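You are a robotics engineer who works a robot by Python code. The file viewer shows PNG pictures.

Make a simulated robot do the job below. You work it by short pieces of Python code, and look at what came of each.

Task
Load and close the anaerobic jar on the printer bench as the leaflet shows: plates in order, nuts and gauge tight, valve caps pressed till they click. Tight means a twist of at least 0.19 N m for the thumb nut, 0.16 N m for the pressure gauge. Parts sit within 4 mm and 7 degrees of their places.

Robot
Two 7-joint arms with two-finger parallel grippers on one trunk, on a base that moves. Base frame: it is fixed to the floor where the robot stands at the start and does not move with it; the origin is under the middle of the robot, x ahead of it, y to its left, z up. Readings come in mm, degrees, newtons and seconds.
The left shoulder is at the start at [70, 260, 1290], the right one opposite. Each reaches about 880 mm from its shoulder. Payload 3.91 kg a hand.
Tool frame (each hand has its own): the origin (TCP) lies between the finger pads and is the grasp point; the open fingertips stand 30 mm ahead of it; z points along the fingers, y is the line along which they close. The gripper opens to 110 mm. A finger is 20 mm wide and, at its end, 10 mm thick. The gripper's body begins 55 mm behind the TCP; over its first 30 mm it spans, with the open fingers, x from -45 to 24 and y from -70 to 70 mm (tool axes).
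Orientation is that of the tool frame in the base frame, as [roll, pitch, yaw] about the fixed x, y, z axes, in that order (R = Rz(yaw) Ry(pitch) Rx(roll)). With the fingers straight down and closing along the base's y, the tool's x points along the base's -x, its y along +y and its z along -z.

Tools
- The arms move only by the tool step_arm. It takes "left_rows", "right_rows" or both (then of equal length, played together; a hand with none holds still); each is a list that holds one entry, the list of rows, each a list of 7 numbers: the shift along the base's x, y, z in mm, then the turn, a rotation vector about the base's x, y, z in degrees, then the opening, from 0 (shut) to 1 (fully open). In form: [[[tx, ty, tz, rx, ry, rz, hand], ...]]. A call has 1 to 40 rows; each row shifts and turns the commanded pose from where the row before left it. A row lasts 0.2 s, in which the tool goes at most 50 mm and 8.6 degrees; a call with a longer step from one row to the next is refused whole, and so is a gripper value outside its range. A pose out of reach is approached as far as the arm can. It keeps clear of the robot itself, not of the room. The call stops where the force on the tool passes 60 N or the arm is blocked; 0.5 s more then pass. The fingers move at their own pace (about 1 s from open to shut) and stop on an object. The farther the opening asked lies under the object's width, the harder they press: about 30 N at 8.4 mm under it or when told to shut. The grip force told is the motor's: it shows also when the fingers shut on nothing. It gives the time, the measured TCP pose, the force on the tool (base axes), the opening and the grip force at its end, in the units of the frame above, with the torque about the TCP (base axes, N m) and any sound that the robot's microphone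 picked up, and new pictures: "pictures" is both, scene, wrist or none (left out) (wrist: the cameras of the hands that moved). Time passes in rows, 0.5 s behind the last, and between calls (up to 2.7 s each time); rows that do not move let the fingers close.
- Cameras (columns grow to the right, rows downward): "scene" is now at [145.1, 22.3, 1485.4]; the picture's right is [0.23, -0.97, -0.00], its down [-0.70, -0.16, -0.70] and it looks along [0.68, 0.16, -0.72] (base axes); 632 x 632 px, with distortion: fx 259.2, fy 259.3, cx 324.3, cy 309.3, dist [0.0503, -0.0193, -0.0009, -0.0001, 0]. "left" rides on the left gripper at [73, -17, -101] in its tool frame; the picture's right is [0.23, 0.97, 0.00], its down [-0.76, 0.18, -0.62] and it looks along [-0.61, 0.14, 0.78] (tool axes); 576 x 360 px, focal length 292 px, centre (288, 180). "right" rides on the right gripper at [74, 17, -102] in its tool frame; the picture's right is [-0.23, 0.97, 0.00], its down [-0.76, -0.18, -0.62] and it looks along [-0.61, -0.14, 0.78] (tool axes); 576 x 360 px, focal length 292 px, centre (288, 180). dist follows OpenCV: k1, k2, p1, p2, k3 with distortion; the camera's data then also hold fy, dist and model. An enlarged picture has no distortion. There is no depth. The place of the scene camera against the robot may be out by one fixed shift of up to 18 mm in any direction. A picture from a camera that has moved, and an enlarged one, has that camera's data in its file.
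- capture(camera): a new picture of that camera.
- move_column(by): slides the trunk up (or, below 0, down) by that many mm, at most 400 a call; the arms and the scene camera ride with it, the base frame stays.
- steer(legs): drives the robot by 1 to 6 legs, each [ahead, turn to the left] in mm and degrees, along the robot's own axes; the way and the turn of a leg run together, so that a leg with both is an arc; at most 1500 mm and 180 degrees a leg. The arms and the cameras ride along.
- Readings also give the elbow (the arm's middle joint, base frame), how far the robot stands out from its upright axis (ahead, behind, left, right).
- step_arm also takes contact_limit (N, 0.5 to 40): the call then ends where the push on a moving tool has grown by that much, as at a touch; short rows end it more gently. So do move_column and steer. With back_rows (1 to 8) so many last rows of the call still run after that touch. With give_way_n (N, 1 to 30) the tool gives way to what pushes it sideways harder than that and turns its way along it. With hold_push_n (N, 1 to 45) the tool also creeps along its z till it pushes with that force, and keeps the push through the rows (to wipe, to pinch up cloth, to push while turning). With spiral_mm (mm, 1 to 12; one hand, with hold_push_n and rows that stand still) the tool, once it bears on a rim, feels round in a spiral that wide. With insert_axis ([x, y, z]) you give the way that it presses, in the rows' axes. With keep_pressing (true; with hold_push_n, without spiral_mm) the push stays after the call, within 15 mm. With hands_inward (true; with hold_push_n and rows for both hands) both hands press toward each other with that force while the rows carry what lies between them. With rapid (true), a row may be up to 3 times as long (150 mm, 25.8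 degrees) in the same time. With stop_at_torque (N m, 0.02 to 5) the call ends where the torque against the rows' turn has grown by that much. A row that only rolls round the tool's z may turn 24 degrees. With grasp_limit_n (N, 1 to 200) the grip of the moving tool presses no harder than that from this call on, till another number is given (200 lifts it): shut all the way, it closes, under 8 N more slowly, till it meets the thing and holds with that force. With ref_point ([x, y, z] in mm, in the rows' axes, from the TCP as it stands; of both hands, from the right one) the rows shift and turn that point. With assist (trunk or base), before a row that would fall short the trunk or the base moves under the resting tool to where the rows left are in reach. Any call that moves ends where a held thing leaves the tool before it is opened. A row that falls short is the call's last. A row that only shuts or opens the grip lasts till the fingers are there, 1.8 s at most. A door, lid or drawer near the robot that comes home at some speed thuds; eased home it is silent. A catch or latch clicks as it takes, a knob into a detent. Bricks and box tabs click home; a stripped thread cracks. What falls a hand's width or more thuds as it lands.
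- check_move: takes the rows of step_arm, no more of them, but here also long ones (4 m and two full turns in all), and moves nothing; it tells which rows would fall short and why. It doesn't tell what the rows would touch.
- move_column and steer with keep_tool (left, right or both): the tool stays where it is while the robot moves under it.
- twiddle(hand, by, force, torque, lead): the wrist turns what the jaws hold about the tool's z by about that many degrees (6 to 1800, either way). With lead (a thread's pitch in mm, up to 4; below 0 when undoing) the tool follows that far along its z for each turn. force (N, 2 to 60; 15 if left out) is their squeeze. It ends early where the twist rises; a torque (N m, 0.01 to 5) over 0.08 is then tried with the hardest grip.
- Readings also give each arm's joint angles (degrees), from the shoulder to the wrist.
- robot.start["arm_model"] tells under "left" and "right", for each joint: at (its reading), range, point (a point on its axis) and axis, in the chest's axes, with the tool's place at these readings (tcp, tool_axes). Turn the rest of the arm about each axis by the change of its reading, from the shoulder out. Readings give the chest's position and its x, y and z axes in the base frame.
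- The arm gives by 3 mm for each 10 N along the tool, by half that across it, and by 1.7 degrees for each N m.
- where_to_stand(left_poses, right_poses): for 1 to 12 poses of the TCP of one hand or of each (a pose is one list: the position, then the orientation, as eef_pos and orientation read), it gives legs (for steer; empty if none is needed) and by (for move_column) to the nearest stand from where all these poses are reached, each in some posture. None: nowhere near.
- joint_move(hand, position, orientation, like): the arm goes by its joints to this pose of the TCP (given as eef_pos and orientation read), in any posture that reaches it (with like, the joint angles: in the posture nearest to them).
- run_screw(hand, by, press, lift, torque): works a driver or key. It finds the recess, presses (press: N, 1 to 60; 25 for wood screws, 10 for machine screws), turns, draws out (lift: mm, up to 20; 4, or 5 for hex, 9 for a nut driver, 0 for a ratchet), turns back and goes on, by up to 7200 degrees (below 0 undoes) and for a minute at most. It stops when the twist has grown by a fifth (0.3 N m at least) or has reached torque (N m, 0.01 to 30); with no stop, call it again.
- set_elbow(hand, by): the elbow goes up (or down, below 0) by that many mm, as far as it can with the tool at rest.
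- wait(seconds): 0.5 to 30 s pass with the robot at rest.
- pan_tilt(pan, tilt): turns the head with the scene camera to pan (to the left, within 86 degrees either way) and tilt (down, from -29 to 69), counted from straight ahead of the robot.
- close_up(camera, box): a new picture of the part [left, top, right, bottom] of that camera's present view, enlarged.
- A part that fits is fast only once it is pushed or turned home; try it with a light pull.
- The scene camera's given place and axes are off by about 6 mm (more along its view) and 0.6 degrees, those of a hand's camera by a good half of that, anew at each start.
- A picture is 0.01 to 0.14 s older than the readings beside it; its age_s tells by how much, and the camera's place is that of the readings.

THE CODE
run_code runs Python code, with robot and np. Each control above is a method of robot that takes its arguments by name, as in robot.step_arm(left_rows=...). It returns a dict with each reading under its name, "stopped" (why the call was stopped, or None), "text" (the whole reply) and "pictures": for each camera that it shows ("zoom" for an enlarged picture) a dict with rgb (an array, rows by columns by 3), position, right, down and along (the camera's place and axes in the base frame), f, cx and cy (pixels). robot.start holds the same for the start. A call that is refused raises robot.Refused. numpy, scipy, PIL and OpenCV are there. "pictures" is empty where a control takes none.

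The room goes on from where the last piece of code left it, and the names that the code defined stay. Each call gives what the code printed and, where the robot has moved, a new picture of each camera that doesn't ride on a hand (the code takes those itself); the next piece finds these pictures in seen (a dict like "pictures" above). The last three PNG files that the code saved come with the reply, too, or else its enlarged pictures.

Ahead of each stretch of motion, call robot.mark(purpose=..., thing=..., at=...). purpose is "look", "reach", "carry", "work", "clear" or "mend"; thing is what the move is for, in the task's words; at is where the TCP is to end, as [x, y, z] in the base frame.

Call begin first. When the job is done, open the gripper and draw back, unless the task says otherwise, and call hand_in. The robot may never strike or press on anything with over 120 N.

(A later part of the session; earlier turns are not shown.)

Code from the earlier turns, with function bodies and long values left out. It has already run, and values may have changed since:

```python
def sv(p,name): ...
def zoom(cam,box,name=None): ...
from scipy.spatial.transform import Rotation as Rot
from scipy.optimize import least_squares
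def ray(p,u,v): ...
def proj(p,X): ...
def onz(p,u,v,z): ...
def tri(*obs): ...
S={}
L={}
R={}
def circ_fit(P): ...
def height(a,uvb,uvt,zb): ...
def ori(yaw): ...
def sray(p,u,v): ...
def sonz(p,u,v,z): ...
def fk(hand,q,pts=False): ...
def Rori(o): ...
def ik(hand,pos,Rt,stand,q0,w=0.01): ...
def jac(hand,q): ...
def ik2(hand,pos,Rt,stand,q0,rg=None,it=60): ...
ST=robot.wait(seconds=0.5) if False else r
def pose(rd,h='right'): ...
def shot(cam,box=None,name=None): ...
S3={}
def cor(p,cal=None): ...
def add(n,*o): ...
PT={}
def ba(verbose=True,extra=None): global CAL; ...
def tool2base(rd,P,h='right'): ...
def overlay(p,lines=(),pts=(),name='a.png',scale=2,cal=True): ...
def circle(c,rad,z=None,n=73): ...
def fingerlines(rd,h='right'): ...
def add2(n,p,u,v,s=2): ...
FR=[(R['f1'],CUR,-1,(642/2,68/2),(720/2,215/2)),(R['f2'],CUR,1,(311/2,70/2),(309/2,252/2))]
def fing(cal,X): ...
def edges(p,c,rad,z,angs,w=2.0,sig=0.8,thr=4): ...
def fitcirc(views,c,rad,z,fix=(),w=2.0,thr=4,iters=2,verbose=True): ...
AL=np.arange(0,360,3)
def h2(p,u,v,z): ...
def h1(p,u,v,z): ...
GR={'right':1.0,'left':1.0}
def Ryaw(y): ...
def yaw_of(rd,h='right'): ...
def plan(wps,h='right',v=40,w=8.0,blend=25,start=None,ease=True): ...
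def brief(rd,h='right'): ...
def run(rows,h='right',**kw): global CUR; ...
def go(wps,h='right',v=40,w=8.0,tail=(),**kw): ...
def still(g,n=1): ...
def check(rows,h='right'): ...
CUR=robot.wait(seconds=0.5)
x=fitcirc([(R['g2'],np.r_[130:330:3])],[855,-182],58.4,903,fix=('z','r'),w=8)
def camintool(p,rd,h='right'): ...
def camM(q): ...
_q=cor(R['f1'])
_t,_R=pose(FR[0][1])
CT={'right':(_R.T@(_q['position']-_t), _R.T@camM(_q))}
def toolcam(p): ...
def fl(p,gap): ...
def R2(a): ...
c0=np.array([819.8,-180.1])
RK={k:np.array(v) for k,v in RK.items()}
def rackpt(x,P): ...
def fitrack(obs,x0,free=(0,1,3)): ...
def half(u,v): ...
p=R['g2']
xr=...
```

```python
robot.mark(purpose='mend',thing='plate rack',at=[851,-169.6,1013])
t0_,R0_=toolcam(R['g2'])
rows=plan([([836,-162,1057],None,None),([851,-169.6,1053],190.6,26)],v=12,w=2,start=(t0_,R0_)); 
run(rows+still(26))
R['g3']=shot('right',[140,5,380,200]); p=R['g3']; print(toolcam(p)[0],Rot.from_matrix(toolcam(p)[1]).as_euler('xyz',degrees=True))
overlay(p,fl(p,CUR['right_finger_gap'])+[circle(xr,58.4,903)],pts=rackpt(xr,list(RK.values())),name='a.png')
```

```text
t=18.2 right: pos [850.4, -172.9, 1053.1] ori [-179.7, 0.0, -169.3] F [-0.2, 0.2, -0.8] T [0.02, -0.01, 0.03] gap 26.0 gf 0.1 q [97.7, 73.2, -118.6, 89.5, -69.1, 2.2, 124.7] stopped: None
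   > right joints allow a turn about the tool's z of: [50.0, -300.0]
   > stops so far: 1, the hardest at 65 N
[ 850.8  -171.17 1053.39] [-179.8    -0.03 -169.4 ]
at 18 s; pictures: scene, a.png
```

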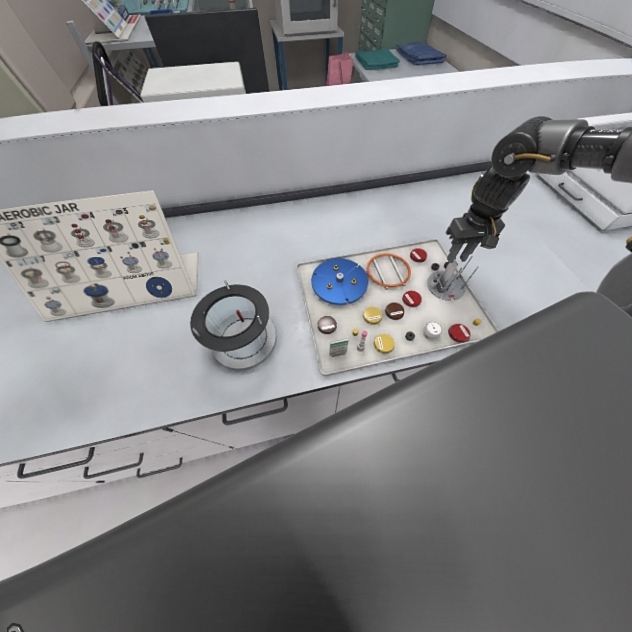

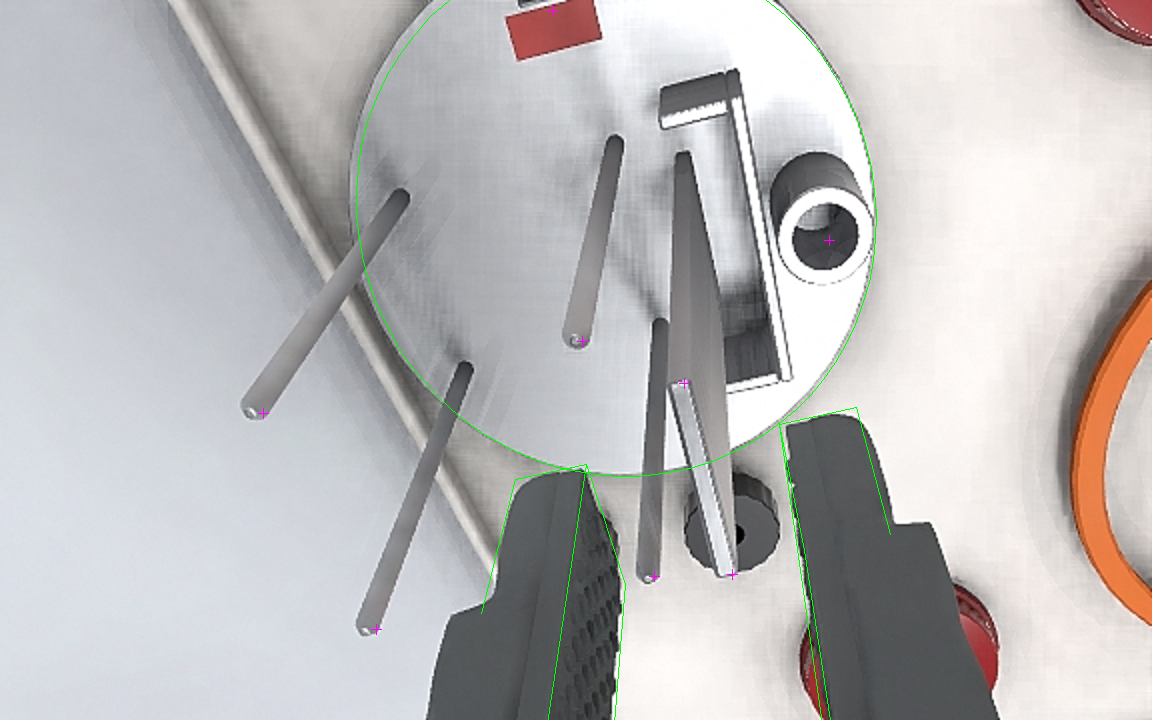

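```python
p=R['g3']
xr=fitrack([(p,RK['r2'],half(253,412)),(p,RK['holder'],half(826,236)),(p,RK['hfar'],half(727,574)),(p,RK['hnear'],half(679,383)),(p,RK['r3'],half(366,631)),(p,RK['r1'],half(575,341)),(p,RK['r4'],half(648,579))],xr,free=(0,1,2,3))
H=rackpt(xr,[0,20.2,113.6])[0]; print(H)
robot.mark(purpose='reach',thing='plate rack',at=[H[0],H[1],1014])
rows=plan([([H[0],H[1],1045],180+xr[3],26),([H[0],H[1],H[2]-3],180+xr[3],26)],v=10,start=toolcam(p))
run(rows,contact_limit=6)
if not CUR['stopped']:
    run(still(0,1)+still(0,1))
R['g4']=shot('right',[140,5,380,200]); p=R['g4']; print(toolcam(p)[0],Rot.from_matrix(toolcam(p)[1]).as_euler('xyz',degrees=True))
overlay(p,fl(p,CUR['right_finger_gap'])+[circle(xr,58.4,903)],pts=rackpt(xr,list(RK.values())),name='a.png')
```

```text
rack [ 853.78 -190.3   904.68   10.5 ] res [-0.4  0.2  0.1  1.8 -0.   0.8 -0.4 -0.3  0.4 -0.   0.1 -0.7  0.3 -0.6]
[ 850.1  -170.44 1018.28]
t=20.3 right: pos [848.3, -170.0, 1016.6] ori [179.9, -0.2, -169.4] F [0.7, -0.4, -0.1] T [0.02, 0.0, -0.03] gap 26.0 gf 0.0 q [92.2, 71.2, -120.5, 86.8, -61.6, 2.4, 124.4] stopped: None
   > right joints allow a turn about the tool's z of: [50.0, -300.0]
   > stops so far: 1, the hardest at 65 N
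t=21.3 right: pos [847.7, -171.1, 1015.4] ori [179.9, -0.2, -169.4] F [0.1, 0.6, 0.0] T [-0.01, -0.03, -0.01] gap 3.1 gf 29.9 q [92.2, 71.3, -120.5, 87.0, -61.7, 2.2, 124.5] stopped: None
   > right joints allow a turn about the tool's z of: [50.0, -300.0]
   > stops so far: 1, the hardest at 65 N
[ 850.92 -170.32 1016.44] [ 179.8    -0.06 -169.36]
at 21 s; pictures: scene, a.png
```

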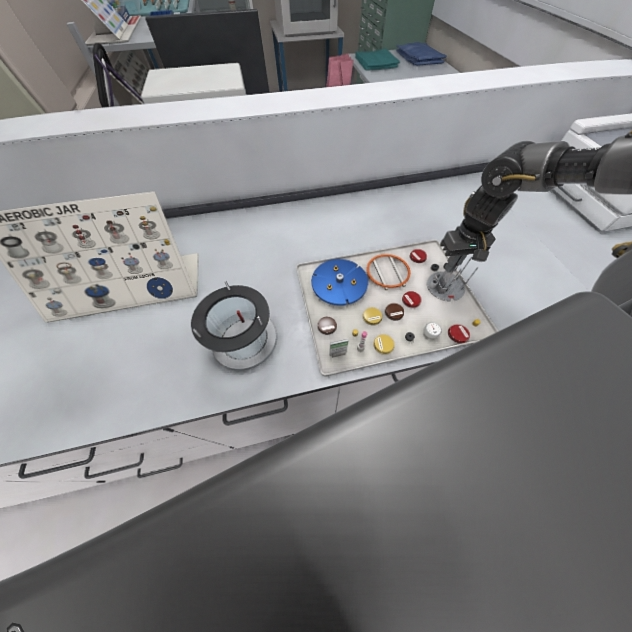

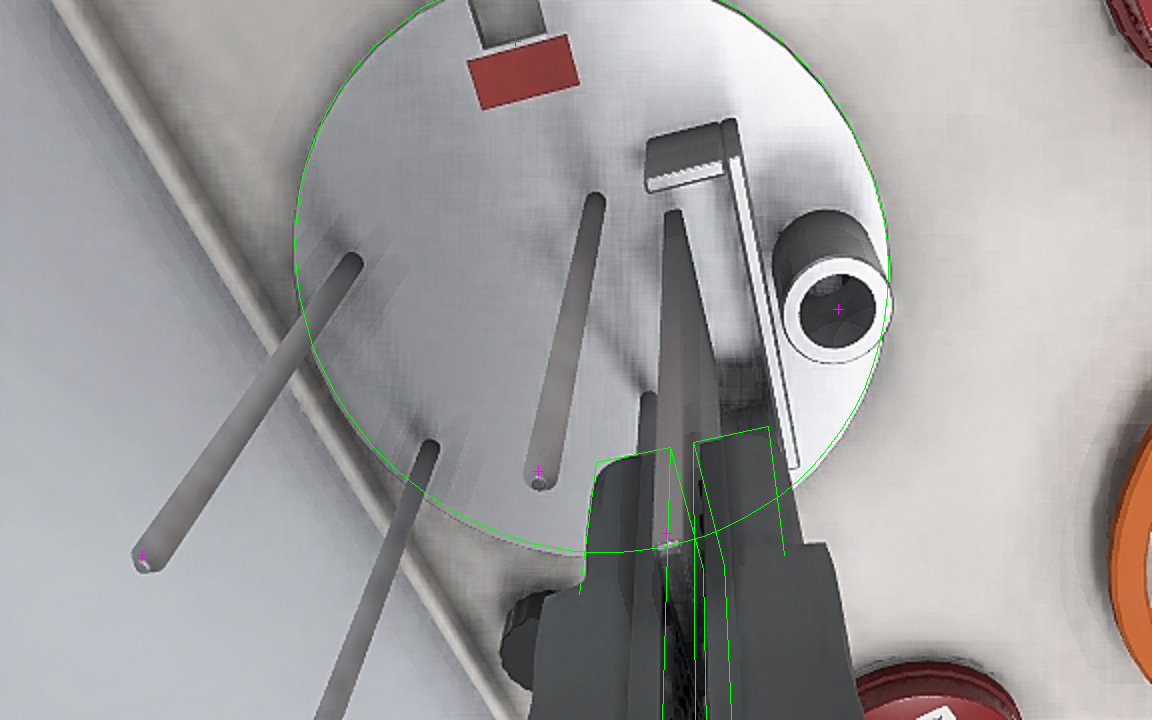

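```python
J=np.array([627.5,416.0]); JA=16.4
TG=J+R2(JA+180)@np.array([0,20.2]); print(TG)
robot.mark(purpose='carry',thing='plate rack',at=[TG[0],TG[1],1024])
st=toolcam(R['g4'])
rows=plan([([851,-170,1060],None,None),([825,-90,1130],230,None),([760,100,1190],290,None),([675,300,1205],350,None),([*TG,1205],376.4,None),([*TG,1180],376.4,None)],v=30,w=8,start=st)
print(len(rows)); check(rows)
```

```text
[633.2  396.62]
28
every row is in reach
at 21 s; pictures: scene
```

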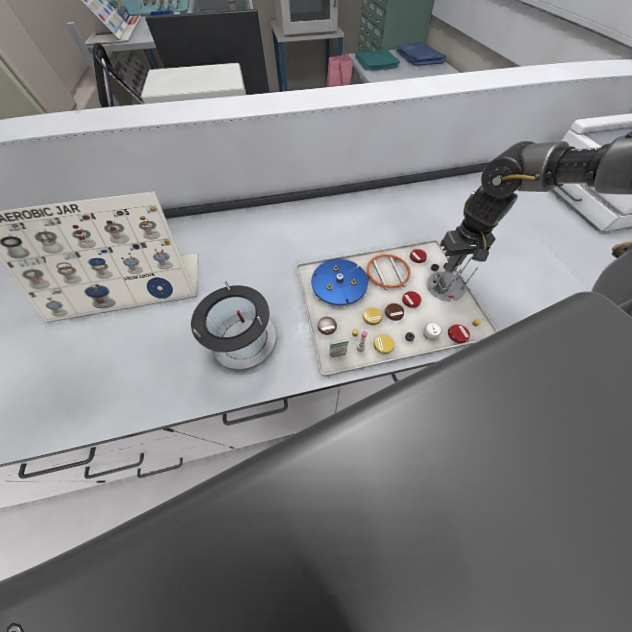

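```python
rows=plan([([851,-170,1060],None,None),([825,-90,1130],230,None),([760,100,1190],290,None),([675,300,1212],350,None),([*TG,1200],376.4,None)],v=30,w=8,start=st)
run(rows)
LOG=[]
def look(box=None,h='right'):
    p=shot(h,box); t,Rm=toolcam(p); print('toolcam',t,Rot.from_matrix(Rm).as_euler('xyz',degrees=True),'gap',CUR[h+'_finger_gap'])
    t2,R2_=pose(CUR,h); LOG.append(np.r_[R2_.T@(t-t2),np.degrees(Rot.from_matrix(R2_.T@Rm).as_rotvec())]); return p
R['j1']=look([110,0,430,200]); p=R['j1']
overlay(p,[circle(J,60,1038),circle(J,91.5,1035.5)],pts=[PT[k] for k in['sfar','sleft','sright']],name='a.png')
S3['j1']=shot('scene',[170,200,310,375],'b.png')
```

```text
t=27.2 right: pos [629.3, 395.8, 1196.9] ori [-179.8, -0.1, 16.3] F [-0.6, -0.9, -2.2] T [-0.03, -0.03, 0.0] gap 3.1 gf 29.5 q [113.7, -4.1, -114.7, 89.2, -63.5, 23.7, 16.7] stopped: None
   > right joints allow a turn about the tool's z of: [160.0, -200.0]
   > stops so far: 1, the hardest at 65 N
toolcam [ 630.12  393.77 1196.56] [-179.91   -0.03   16.18] gap 3.1
at 27 s; pictures: scene, a.png, b.png
```

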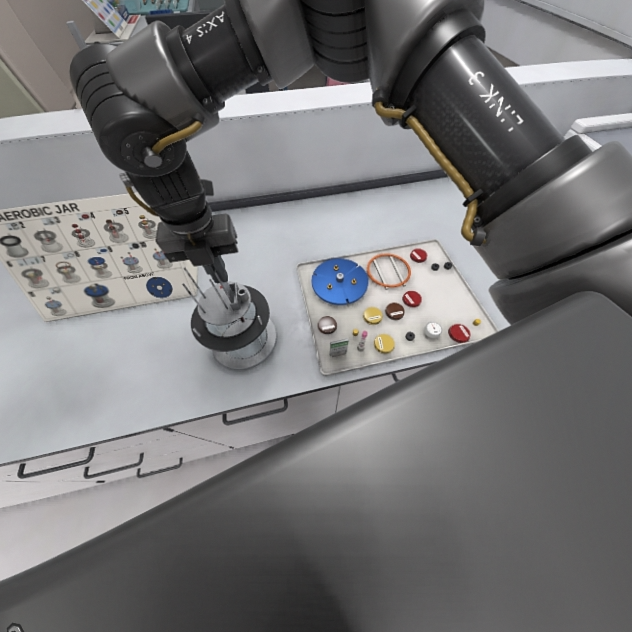

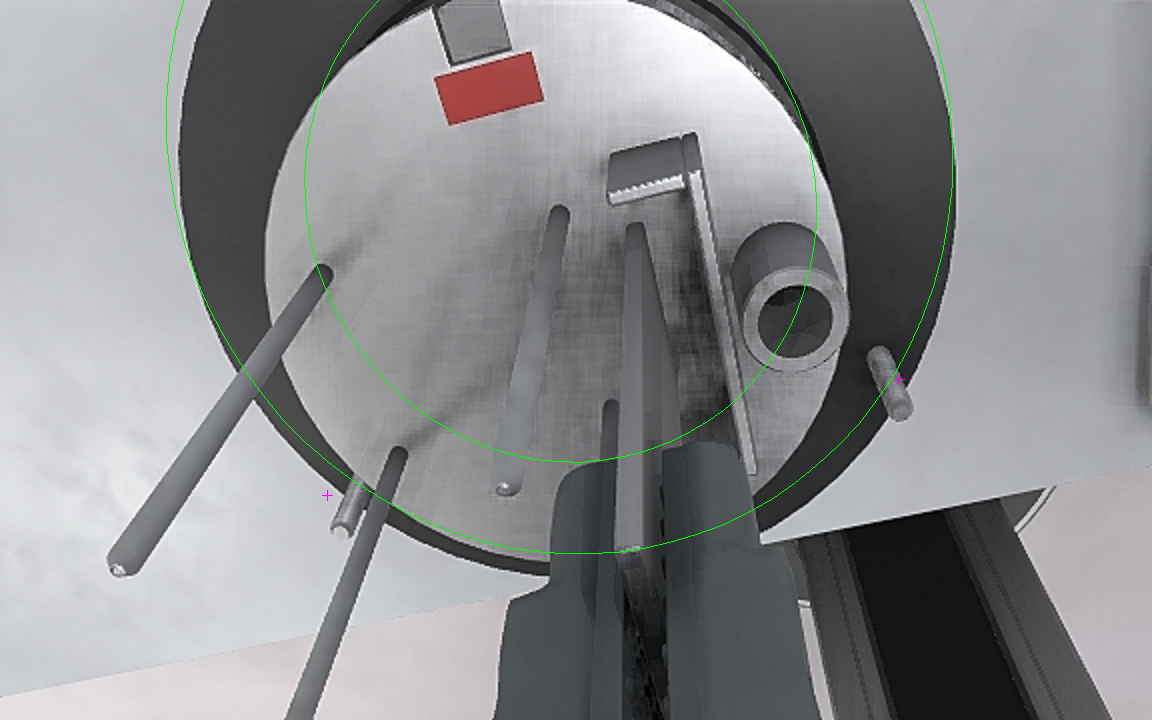

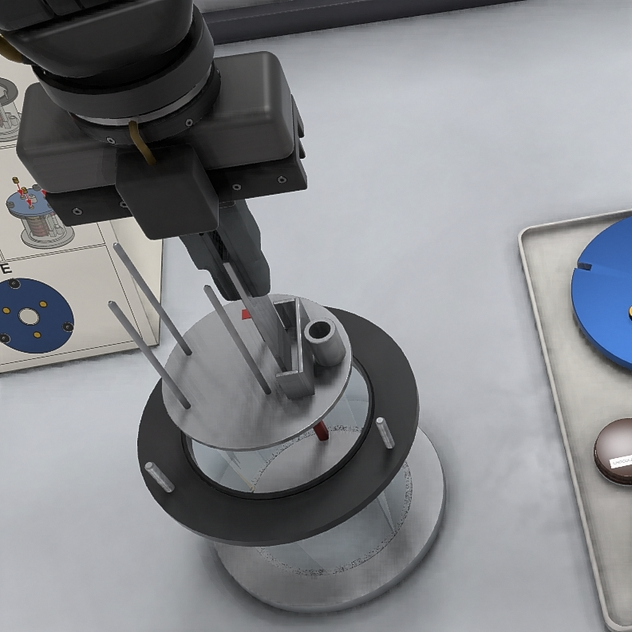

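```python
p=R['j1']; t,Rm=toolcam(p)
xj=fitcirc([(p,np.r_[50:110:2,128:150:2,170:215:2,262:345:2])],J+[-5,-1],91.7,1035.5,fix=('r',),w=5)
xk=fitcirc([(p,np.r_[30:120:2,170:215:2,300:350:2])],t[:2]+R2(16.3)@[0,20.2],58.4,t[2]-112,fix=('r',),w=3,thr=3)
print('studs',h2(p,340,532,1066),h2(p,902,412,1066))
q=S3['j1']
xj2=fitcirc([(q,np.r_[-90:0:3,100:130:3])],J,91.7,1035.5,fix=('r','z'),w=4)
xk2=fitcirc([(q,np.r_[-60:-10:3,60:120:3,140:240:3])],xk,58.4,xk[3],fix=('r','z'),w=5)
xr=fitrack([(p,RK['r2'],half(118,570)),(p,RK['holder'],half(796,321)),(p,RK['hnear'],half(629,549)),(p,RK['r1'],half(506,488)),(p,RK['notch'],half(482,58)),(p,RK['r3']*[1,1,0],half(397,456)),(p,RK['r2']*[1,1,0],half(322,275)),(p,RK['r1']*[1,1,0],half(559,215))],[xk[0],xk[1],xk[3],196.4],free=(0,1,2,3))
overlay(p,[circle(xj,91.7,xj[3]),circle(xk,58.4,xk[3])],name='a.png')
overlay(q,[circle(xj2,91.7,xj2[3]),circle(xk2,58.4,xk2[3])],name='b.png')
```

```text
circle [ 620.21  414.23   91.7  1037.1 ] n [67] med 0.1
circle [ 624.76  413.85   58.4  1085.17] n [75] med 0.06
studs [ 559.67  470.66 1066.  ] [ 600.15  334.48 1066.  ]
circle [ 627.61  416.04   91.7  1035.5 ] n [36] med 0.23
circle [ 631.85  415.44   58.4  1085.17] n [61] med 0.13
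rack [ 625.    413.22 1086.38  196.38] res [-1.1 -0.3  1.9  1.1 -0.5 -0.2 -1.6 -0.3 -0.   1.5  2.7  0.   1.6 -0.3  2.1 -0.2]
at 27 s; pictures: a.png, b.png
```

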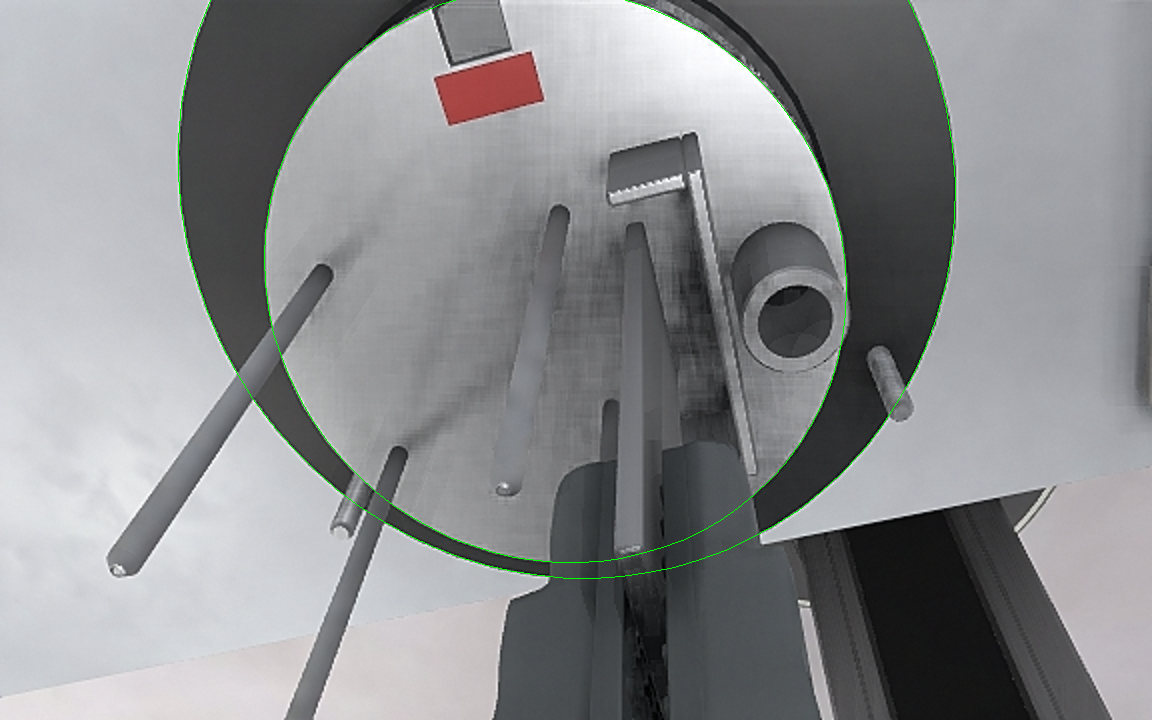

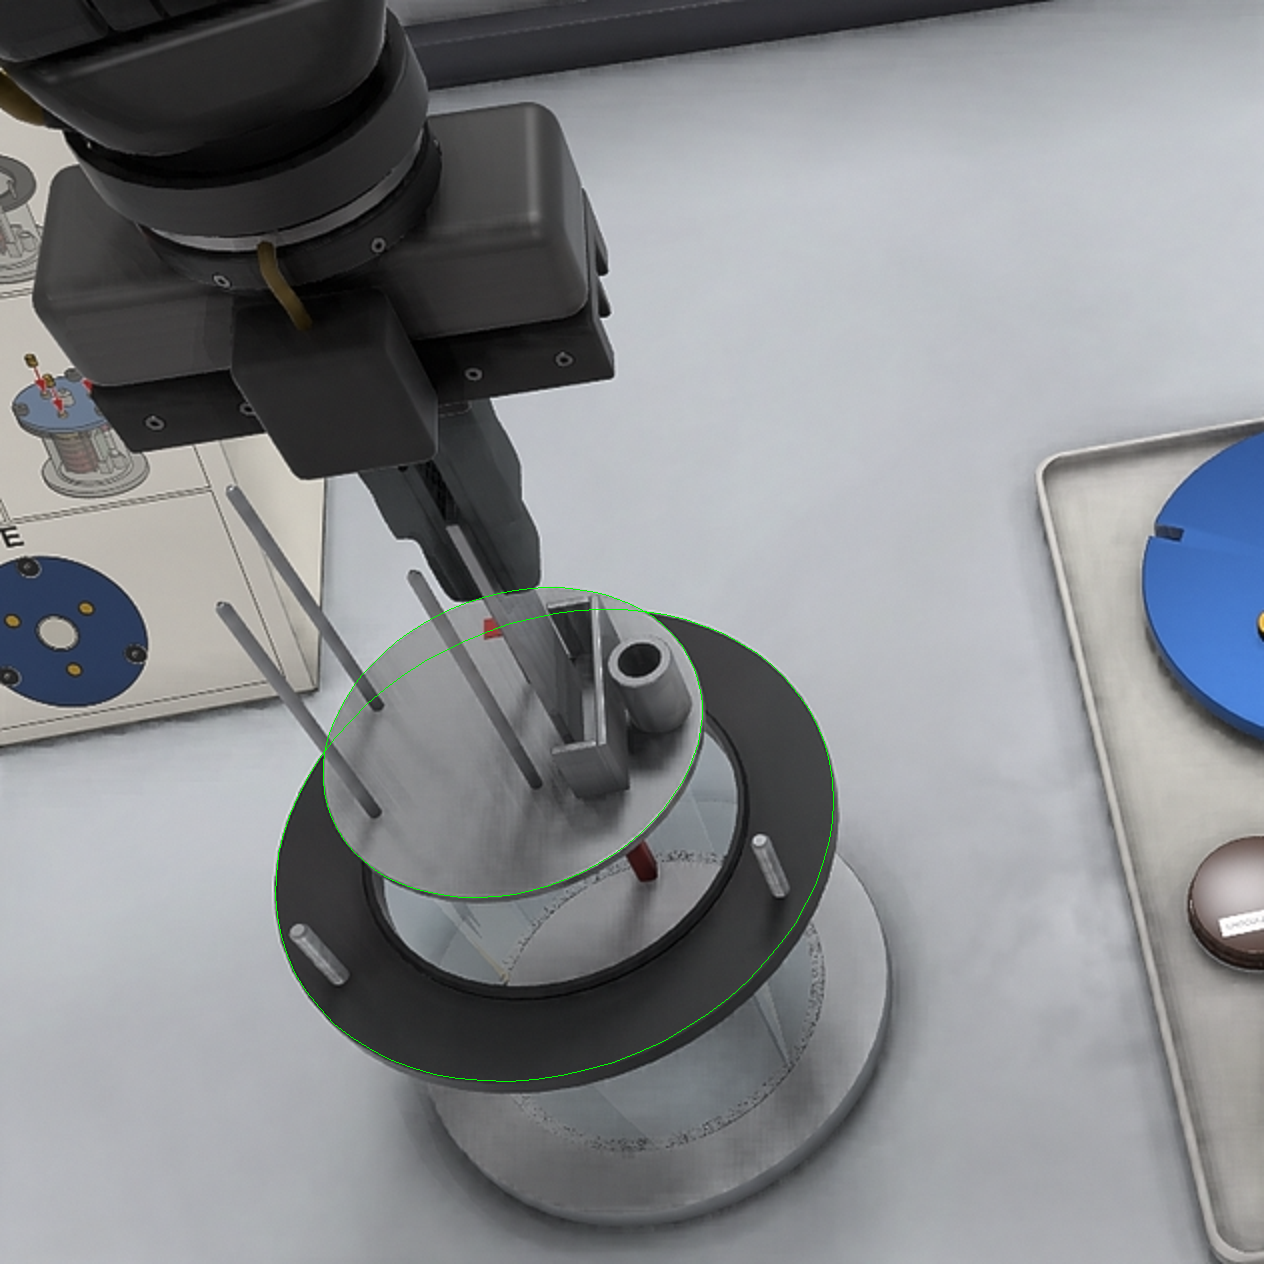

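```python
def rel(ds,h='right',v=10,w=4,g=None,**kw):
    """ds: list of cumulative (dx,dy,dz[,dyaw]) from the present commanded pose"""
    R0=pose(CUR,h)[1]
    wps=[(np.array(d[:3],float),Rot.from_euler('z',d[3] if len(d)>3 else 0,degrees=True).as_matrix()@R0,g) for d in ds]
    return run(plan(wps,h,v,w,start=(np.zeros(3),R0)),h,**kw)
rel([(-4.4,0.5,-20,0.15),(-4.4,0.5,-36,0.15)],v=12)
p=look([110,0,430,200]); t,Rm=toolcam(p)
xj=fitcirc([(p,np.r_[50:110:2,128:150:2,170:215:2,262:345:2])],xj,91.7,1037,fix=('r',),w=4)
xk=fitcirc([(p,np.r_[30:120:2,170:215:2,300:350:2])],t[:2]+R2(16.4)@[0,20.2],58.4,t[2]-111.4,fix=('r',),w=1.5,thr=3)
overlay(p,[circle(xj,91.7,xj[3]),circle(xk,58.4,xk[3])],name='a.png')
q=shot('scene',[186,268,282,364])
xj2=fitcirc([(q,np.r_[-90:0:3,100:130:3])],J,91.7,1035.5,fix=('r','z'),w=4)
overlay(q,[circle(xj2,91.7,xj2[3])],name='b.png')
```

```text
t=28.5 right: pos [624.7, 397.1, 1161.3] ori [-179.7, -0.1, 16.3] F [0.6, -0.1, -2.6] T [-0.05, 0.02, -0.05] gap 3.1 gf 29.7 q [109.8, -5.1, -116.0, 89.0, -62.3, 20.0, 17.5] stopped: None
   > right joints allow a turn about the tool's z of: [160.0, -200.0]
   > stops so far: 1, the hardest at 65 N
toolcam [ 625.69  395.93 1162.13] [-179.91   -0.13   16.08] gap 3.1
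circle [ 621.19  414.29   91.7  1036.93] n [60] med 0.07
circle [ 620.51  416.12   58.4  1050.56] n [75] med 0.07
circle [ 627.23  416.09   91.7  1035.5 ] n [39] med 0.12
at 29 s; pictures: scene, a.png, b.png
```

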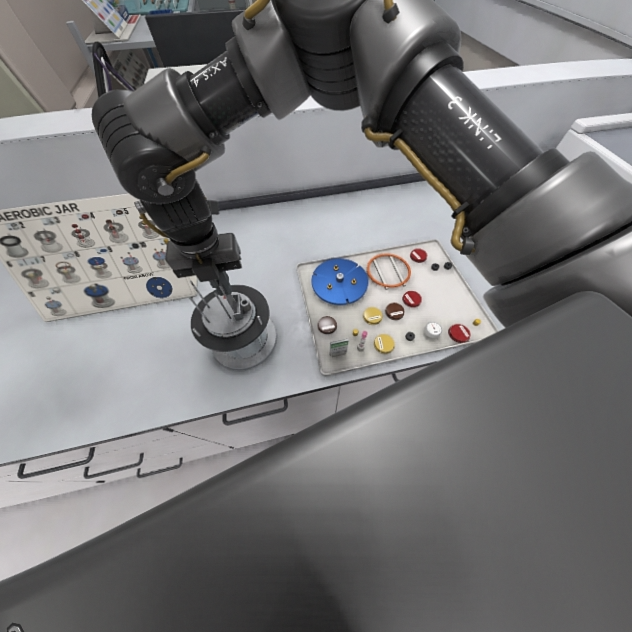

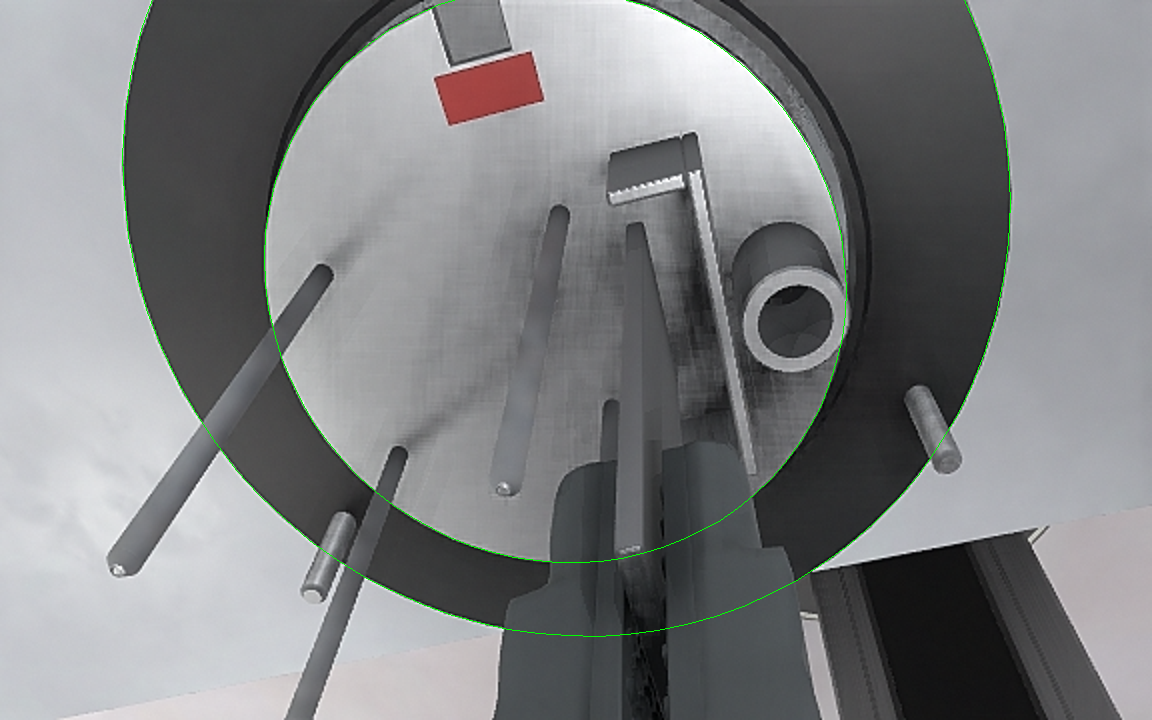

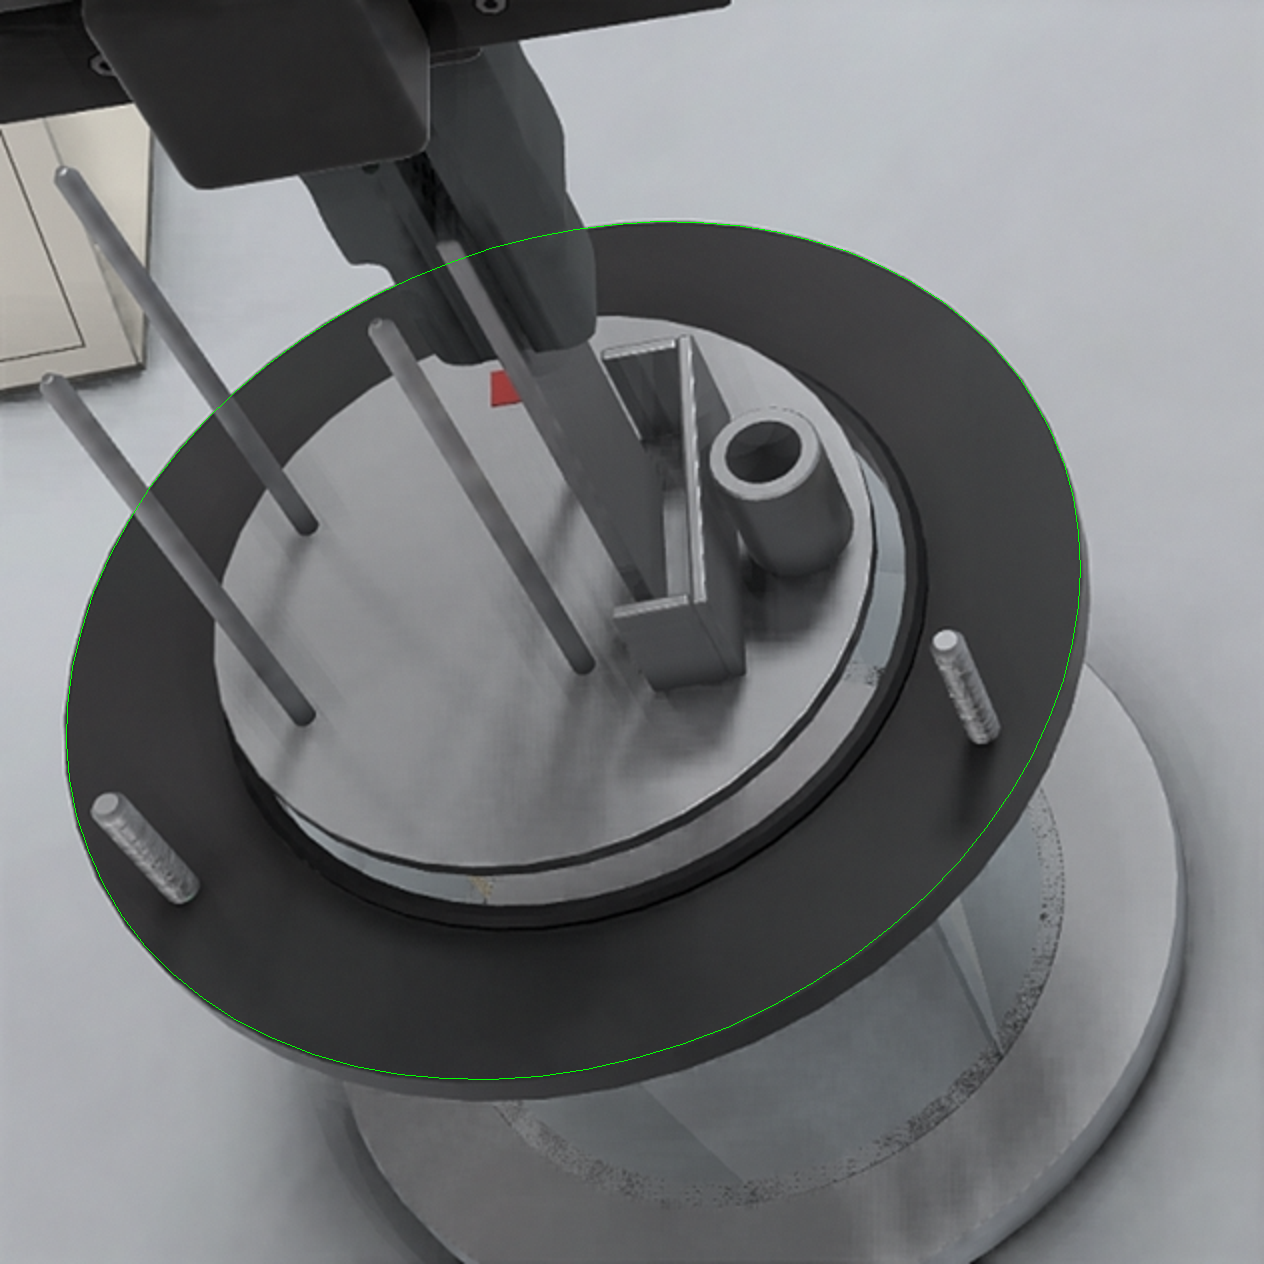

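```python
R['j2']=p
rel([(0.6,-1.6,-4,0.2),(0.6,-1.6,-142,0.2)],v=5,contact_limit=6)
p=look([110,0,430,200]); t,Rm=toolcam(p); sv(p,'a.png')
q=shot('scene',[186,268,282,374],'b.png')
```

```text
t=35.0 right: pos [625.6, 394.4, 1026.5] ori [-179.8, -0.1, 16.7] F [-0.5, 0.9, -2.3] T [-0.02, -0.02, -0.02] gap 3.1 gf 30.5 q [94.5, -7.8, -123.3, 81.4, -56.8, 9.1, 13.0] stopped: stopped in row 30 (right hand): the force on the tool changed by as much as was asked; the commanded pose now lies on the row's line, as far along as the tool got
   > right joints allow a turn about the tool's z of: [170.0, -200.0]
   > stops so far: 1, the hardest at 65 N
   > stopped in row 30 (right hand): the force on the tool changed by as much as was asked; the commanded pose now lies on the row's line, as far along as the tool got
toolcam [ 625.27  393.3  1026.6 ] [180.    -0.06  16.72] gap 3.1
at 35 s; pictures: scene, a.png, b.png
```

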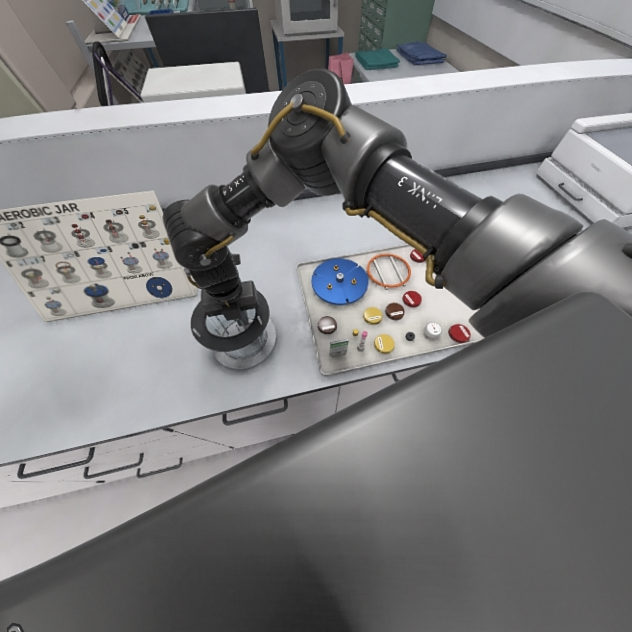

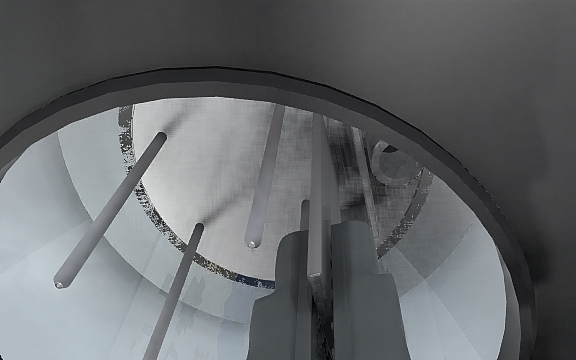

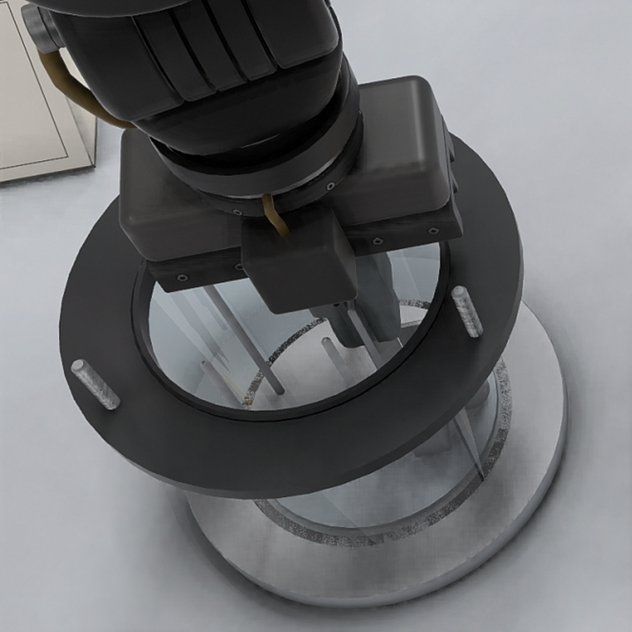

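```python
run([[0,0,-1,0,0,0,0],[0,0,-1,0,0,0,0],[0,0,0,0,0,0,0]])
robot.mark(purpose='clear',thing='plate rack',at=[625,394,1125])
run(still(22,1)+plan([([0,0,30],None,22),([0,0,100],None,22)],v=25,start=(np.zeros(3),Ryaw(16.5))) if GR.update(right=0.2) is None else None)
p=look([110,0,430,200]); R['j3']=p; sv(p,'a.png')
S3['j3']=shot('scene',[186,268,282,374],'b.png')
```

```text
t=35.7 right: pos [624.9, 395.2, 1026.0] ori [-179.9, -0.1, 16.7] F [-0.5, 0.1, 3.0] T [-0.09, -0.06, -0.01] gap 3.1 gf 30.2 q [94.4, -7.9, -123.4, 80.8, -56.8, 9.4, 12.7] stopped: None
   > right joints allow a turn about the tool's z of: [170.0, -200.0]
   > stops so far: 1, the hardest at 65 N
t=38.5 right: pos [625.4, 394.1, 1124.6] ori [-179.9, 0.0, 16.7] F [0.4, -0.7, 0.0] T [0.02, 0.04, -0.05] gap 22.2 gf 0.0 q [104.7, -5.0, -116.1, 87.8, -63.0, 15.5, 15.6] stopped: None
   > right joints allow a turn about the tool's z of: [160.0, -200.0]
   > stops so far: 1, the hardest at 65 N
toolcam [ 625.96  392.37 1124.05] [179.99   0.07  16.68] gap 22.2
at 38 s; pictures: scene, a.png, b.png
```

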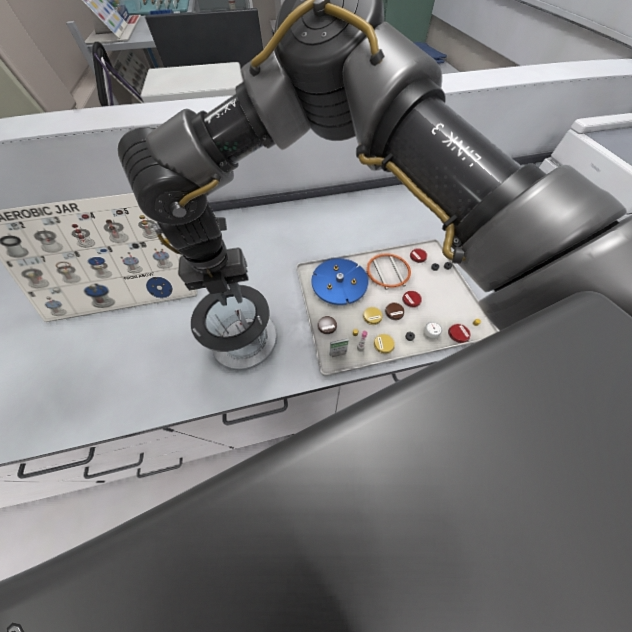

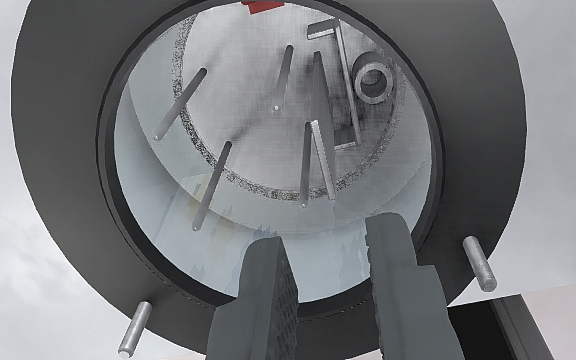

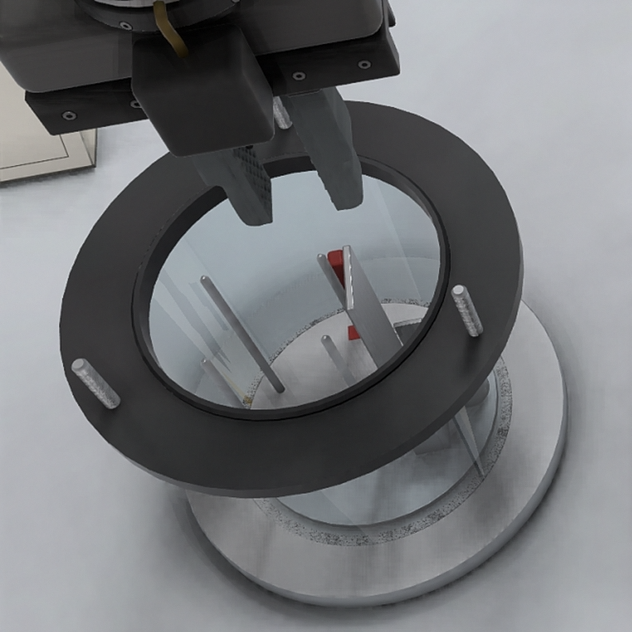

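```python
p=R['j3']
xj=fitcirc([(p,np.r_[50:125:2,145:215:2,262:345:2])],[621,414],91.7,1037,fix=('r',),w=4)
xr=fitrack([(p,RK['r1'],(276,108)),(p,RK['r2'],(156,137)),(p,RK['r3'],(195,228)),(p,RK['r4'],(303,205)),(p,RK['holder'],(374,82)),(p,RK['hnear'],(314,121)),(p,RK['hfar'],(333,198)),(p,RK['r2']*[1,1,0],(203,72)),(p,RK['r3']*[1,1,0],(228,145))],[621,414,915,196.5],free=(0,1,2,3))
print('studs',h1(p,124,354,1067),h1(p,490,285,1067))
overlay(p,[circle(xj,91.7,xj[3]),circle(xr,58.4,xr[2])],pts=rackpt(xr,list(RK.values())),name='a.png')
PL={}
for n,pic,uv in [('red1',S3['front2'],(449,438)),('red2',S3['front2'],(122,197))]:
    c=h1(pic,*uv,915); PL[n]=fitcirc([(pic,np.r_[-100:100:4])],c,27.3,915,fix=('z',),w=3)
sv(S3['front'],'b.png'); sv(S3['oring'],'c.png')
```

```text
circle [ 620.01  412.92   91.7  1036.39] n [73] med 0.07
rack [621.   413.48 912.67 196.73] res [-0.  -0.9 -0.2  0.   0.3  0.7  0.4  0.1 -0.5  1.9 -0.4 -1.1 -0.4  0.9  0.4 -0.4  0.9 -0.4]
studs [ 560.18  468.79 1067.  ] [ 601.49  333.58 1067.  ]
circle [ 677.31 -191.99   26.7   915.  ] n [45] med 0.07
circle [789.07 -73.84  26.82 915.  ] n [46] med 0.07
at 38 s; pictures: a.png, b.png, c.png
```

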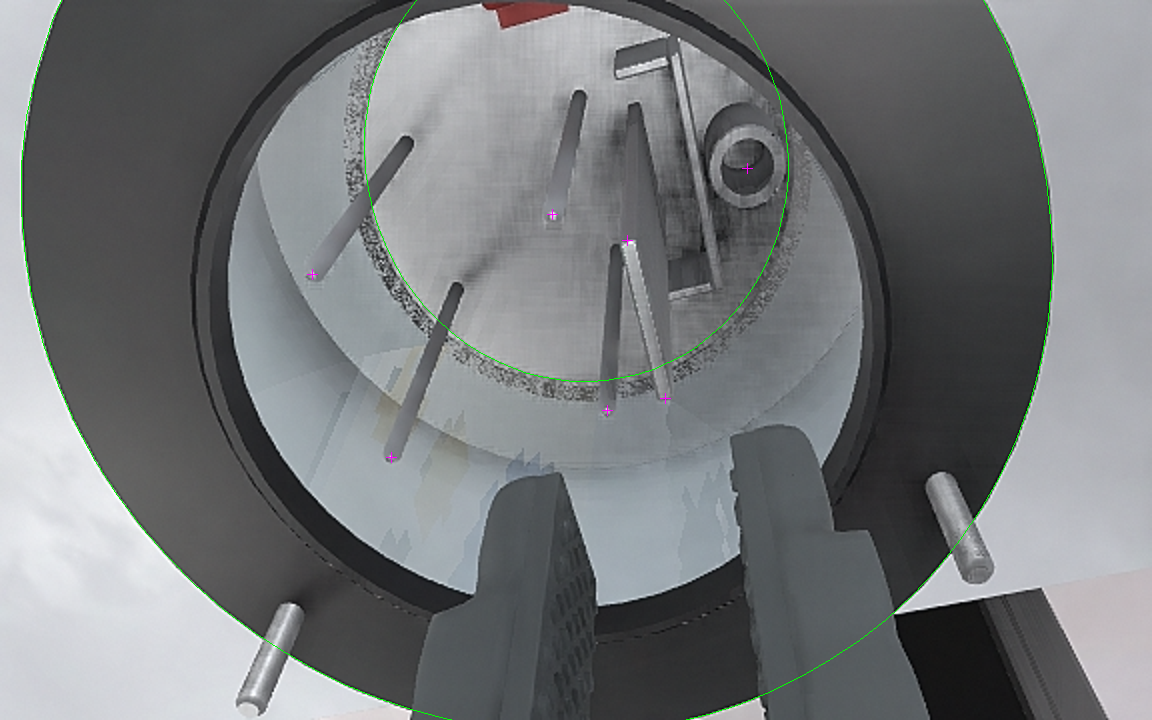

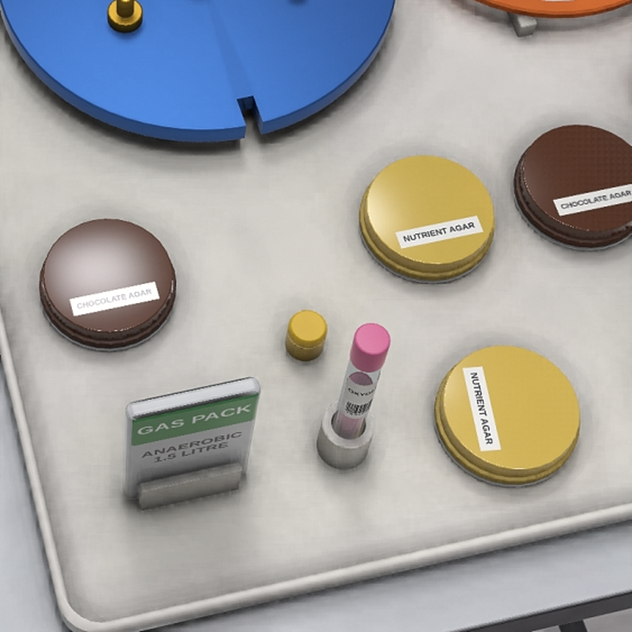

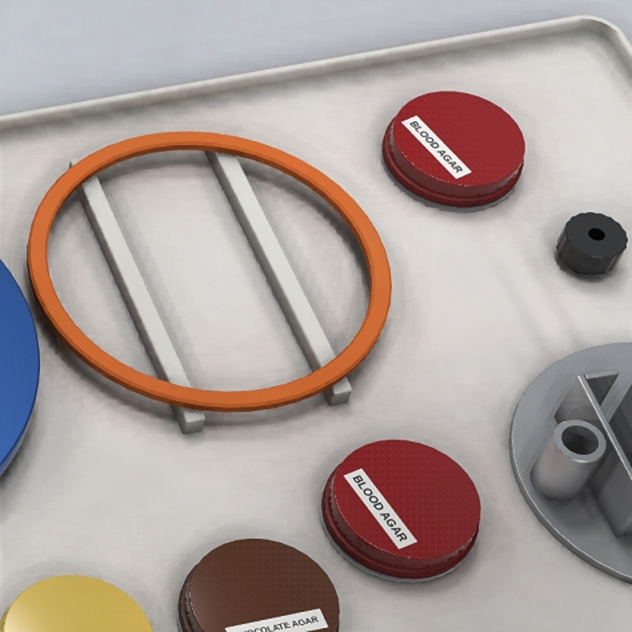

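```python
for n,pic,uv in [('red3',S3['oring'],(456,141)),('brownL',S3['front'],(108,276)),('yelF',S3['front'],(428,209)),('yelN',S3['front'],(510,407)),('brownM',S3['front'],(585,178))]:
    c=h1(pic,*uv,915); PL[n]=fitcirc([(pic,np.r_[-100:100:4])],c,26.8,915,fix=('z','r'),w=3)
LB={'red2':(S3['oring'],(352,473),(410,545)),'red3':(S3['oring'],(408,119),(465,175)),'red1':(S3['front2'],(454,392),(502,467)),'brownM':(S['t1'],(470,258),(542,255)),'brownL':(S3['front'],(73,308),(156,290)),'yelF':(S3['front'],(399,240),(480,223)),'yelN':(S3['front'],(472,367),(490,450))}
PY={}
for n,(pic,a,b) in LB.items():
    A,B=h1(pic,*a,915),h1(pic,*b,915); d=(B-A)[:2]; nrm=np.array([-d[1],d[0]]); m=(A+B)[:2]/2-PL[n][:2]
    if nrm@m<0: nrm=-nrm
    ang=np.degrees(np.arctan2(nrm[1],nrm[0])); PY[n]=(ang+90-150)%360+150; print(n,PL[n][:2],round(ang,1),'offset',round(np.linalg.norm(m),1),'pick yaw',round(PY[n],1))
print('tray front rim',h1(S3['front2'],300,553,910),h1(S3['front2'],600,486,910),h1(S3['front'],300,570,910),h1(S3['front'],600,505,910))
print('left rim',h1(S3['front'],10,370,910),h1(S3['front'],55,570,910))
print('caps',h1(S3['front'],307,328,916),h1(S3['front2'],572,360,916),h1(L['t1'],420,143,916))
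```

```text
circle [ 973.23 -116.87   26.8   915.  ] n [49] med 0.07
circle [682.03 183.53  26.8  915.  ] n [48] med 0.06
circle [721.45  49.52  26.8  915.  ] n [50] med 0.1
circle [631.83  20.92  26.8  915.  ] n [50] med 0.1
circle [741.12 -17.28  26.8  915.  ] n [33] med 0.06
red2 [789.07 -73.84] 119.6 offset 11.3 pick yaw 209.6
red3 [ 973.23 -116.87] 122.7 offset 11.4 pick yaw 212.7
red1 [ 677.31 -191.99] -70.6 offset 12.3 pick yaw 379.4
brownM [741.12 -17.28] -164.6 offset 13.1 pick yaw 285.4
brownL [682.03 183.53] -162.9 offset 12.1 pick yaw 287.1
yelF [721.45  49.52] -163.3 offset 11.7 pick yaw 286.7
yelN [631.83  20.92] 98.3 offset 12.0 pick yaw 188.3
tray front rim [ 624.8  -124.75  910.  ] [ 661.18 -249.49  910.  ] [561.33 103.69 910.  ] [594.29 -11.87 910.  ]
left rim [638.37 220.39 910.  ] [555.83 196.35 910.  ]
caps [661.27 101.34 916.  ] [ 715.87 -248.98  916.  ] [623.6  152.55 916.  ]
at 38 s; pictures: none, as the robot has not moved
```

```python
def over(name,thing,xy,z,yaw,gap,via=(),v=40):
    robot.mark(purpose='reach',thing=thing,at=[float(xy[0]),float(xy[1]),float(z)])
    rows=plan(list(via)+[([xy[0],xy[1],z],yaw,gap)],v=v,start=toolcam(shot('right')))
    ck=robot.check_move(right_rows=[rows[:40]])['text']
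    if 'every row is in reach' not in ck: print(ck); return False
    run(rows); return True
over('red2','red plate',PL['red2'],985,PY['red2'],62,via=[([690,230,1120],320,45),([770,-20,1050],235,62)])
p=look([170,0,426,160]); R['red2']=p
x=fitcirc([(p,AL)],PL['red2'],26.8,915,fix=('z',),w=4)
overlay(p,fl(p,CUR['right_finger_gap'])+[circle(x,x[2],915),circle(x,28.5,902)],name='a.png')
q=shot('scene',[380,262,445,327],'b.png')
```

```text
t=44.0 right: pos [790.3, -72.0, 985.5] ori [-179.9, -0.2, -150.1] F [0.2, -0.3, -0.3] T [0.01, 0.0, 0.01] gap 62.3 gf 0.0 q [87.7, 63.6, -121.2, 102.0, -57.8, -7.5, 125.8] stopped: None
   > right joints allow a turn about the tool's z of: [40.0, -300.0]
   > stops so far: 1, the hardest at 65 N
toolcam [790.6  -70.54 984.53] [-179.97   -0.27 -150.15] gap 62.3
circle [787.88 -72.68  28.23 915.  ] n [104] med 0.44
at 44 s; pictures: scene, a.png, b.png
```

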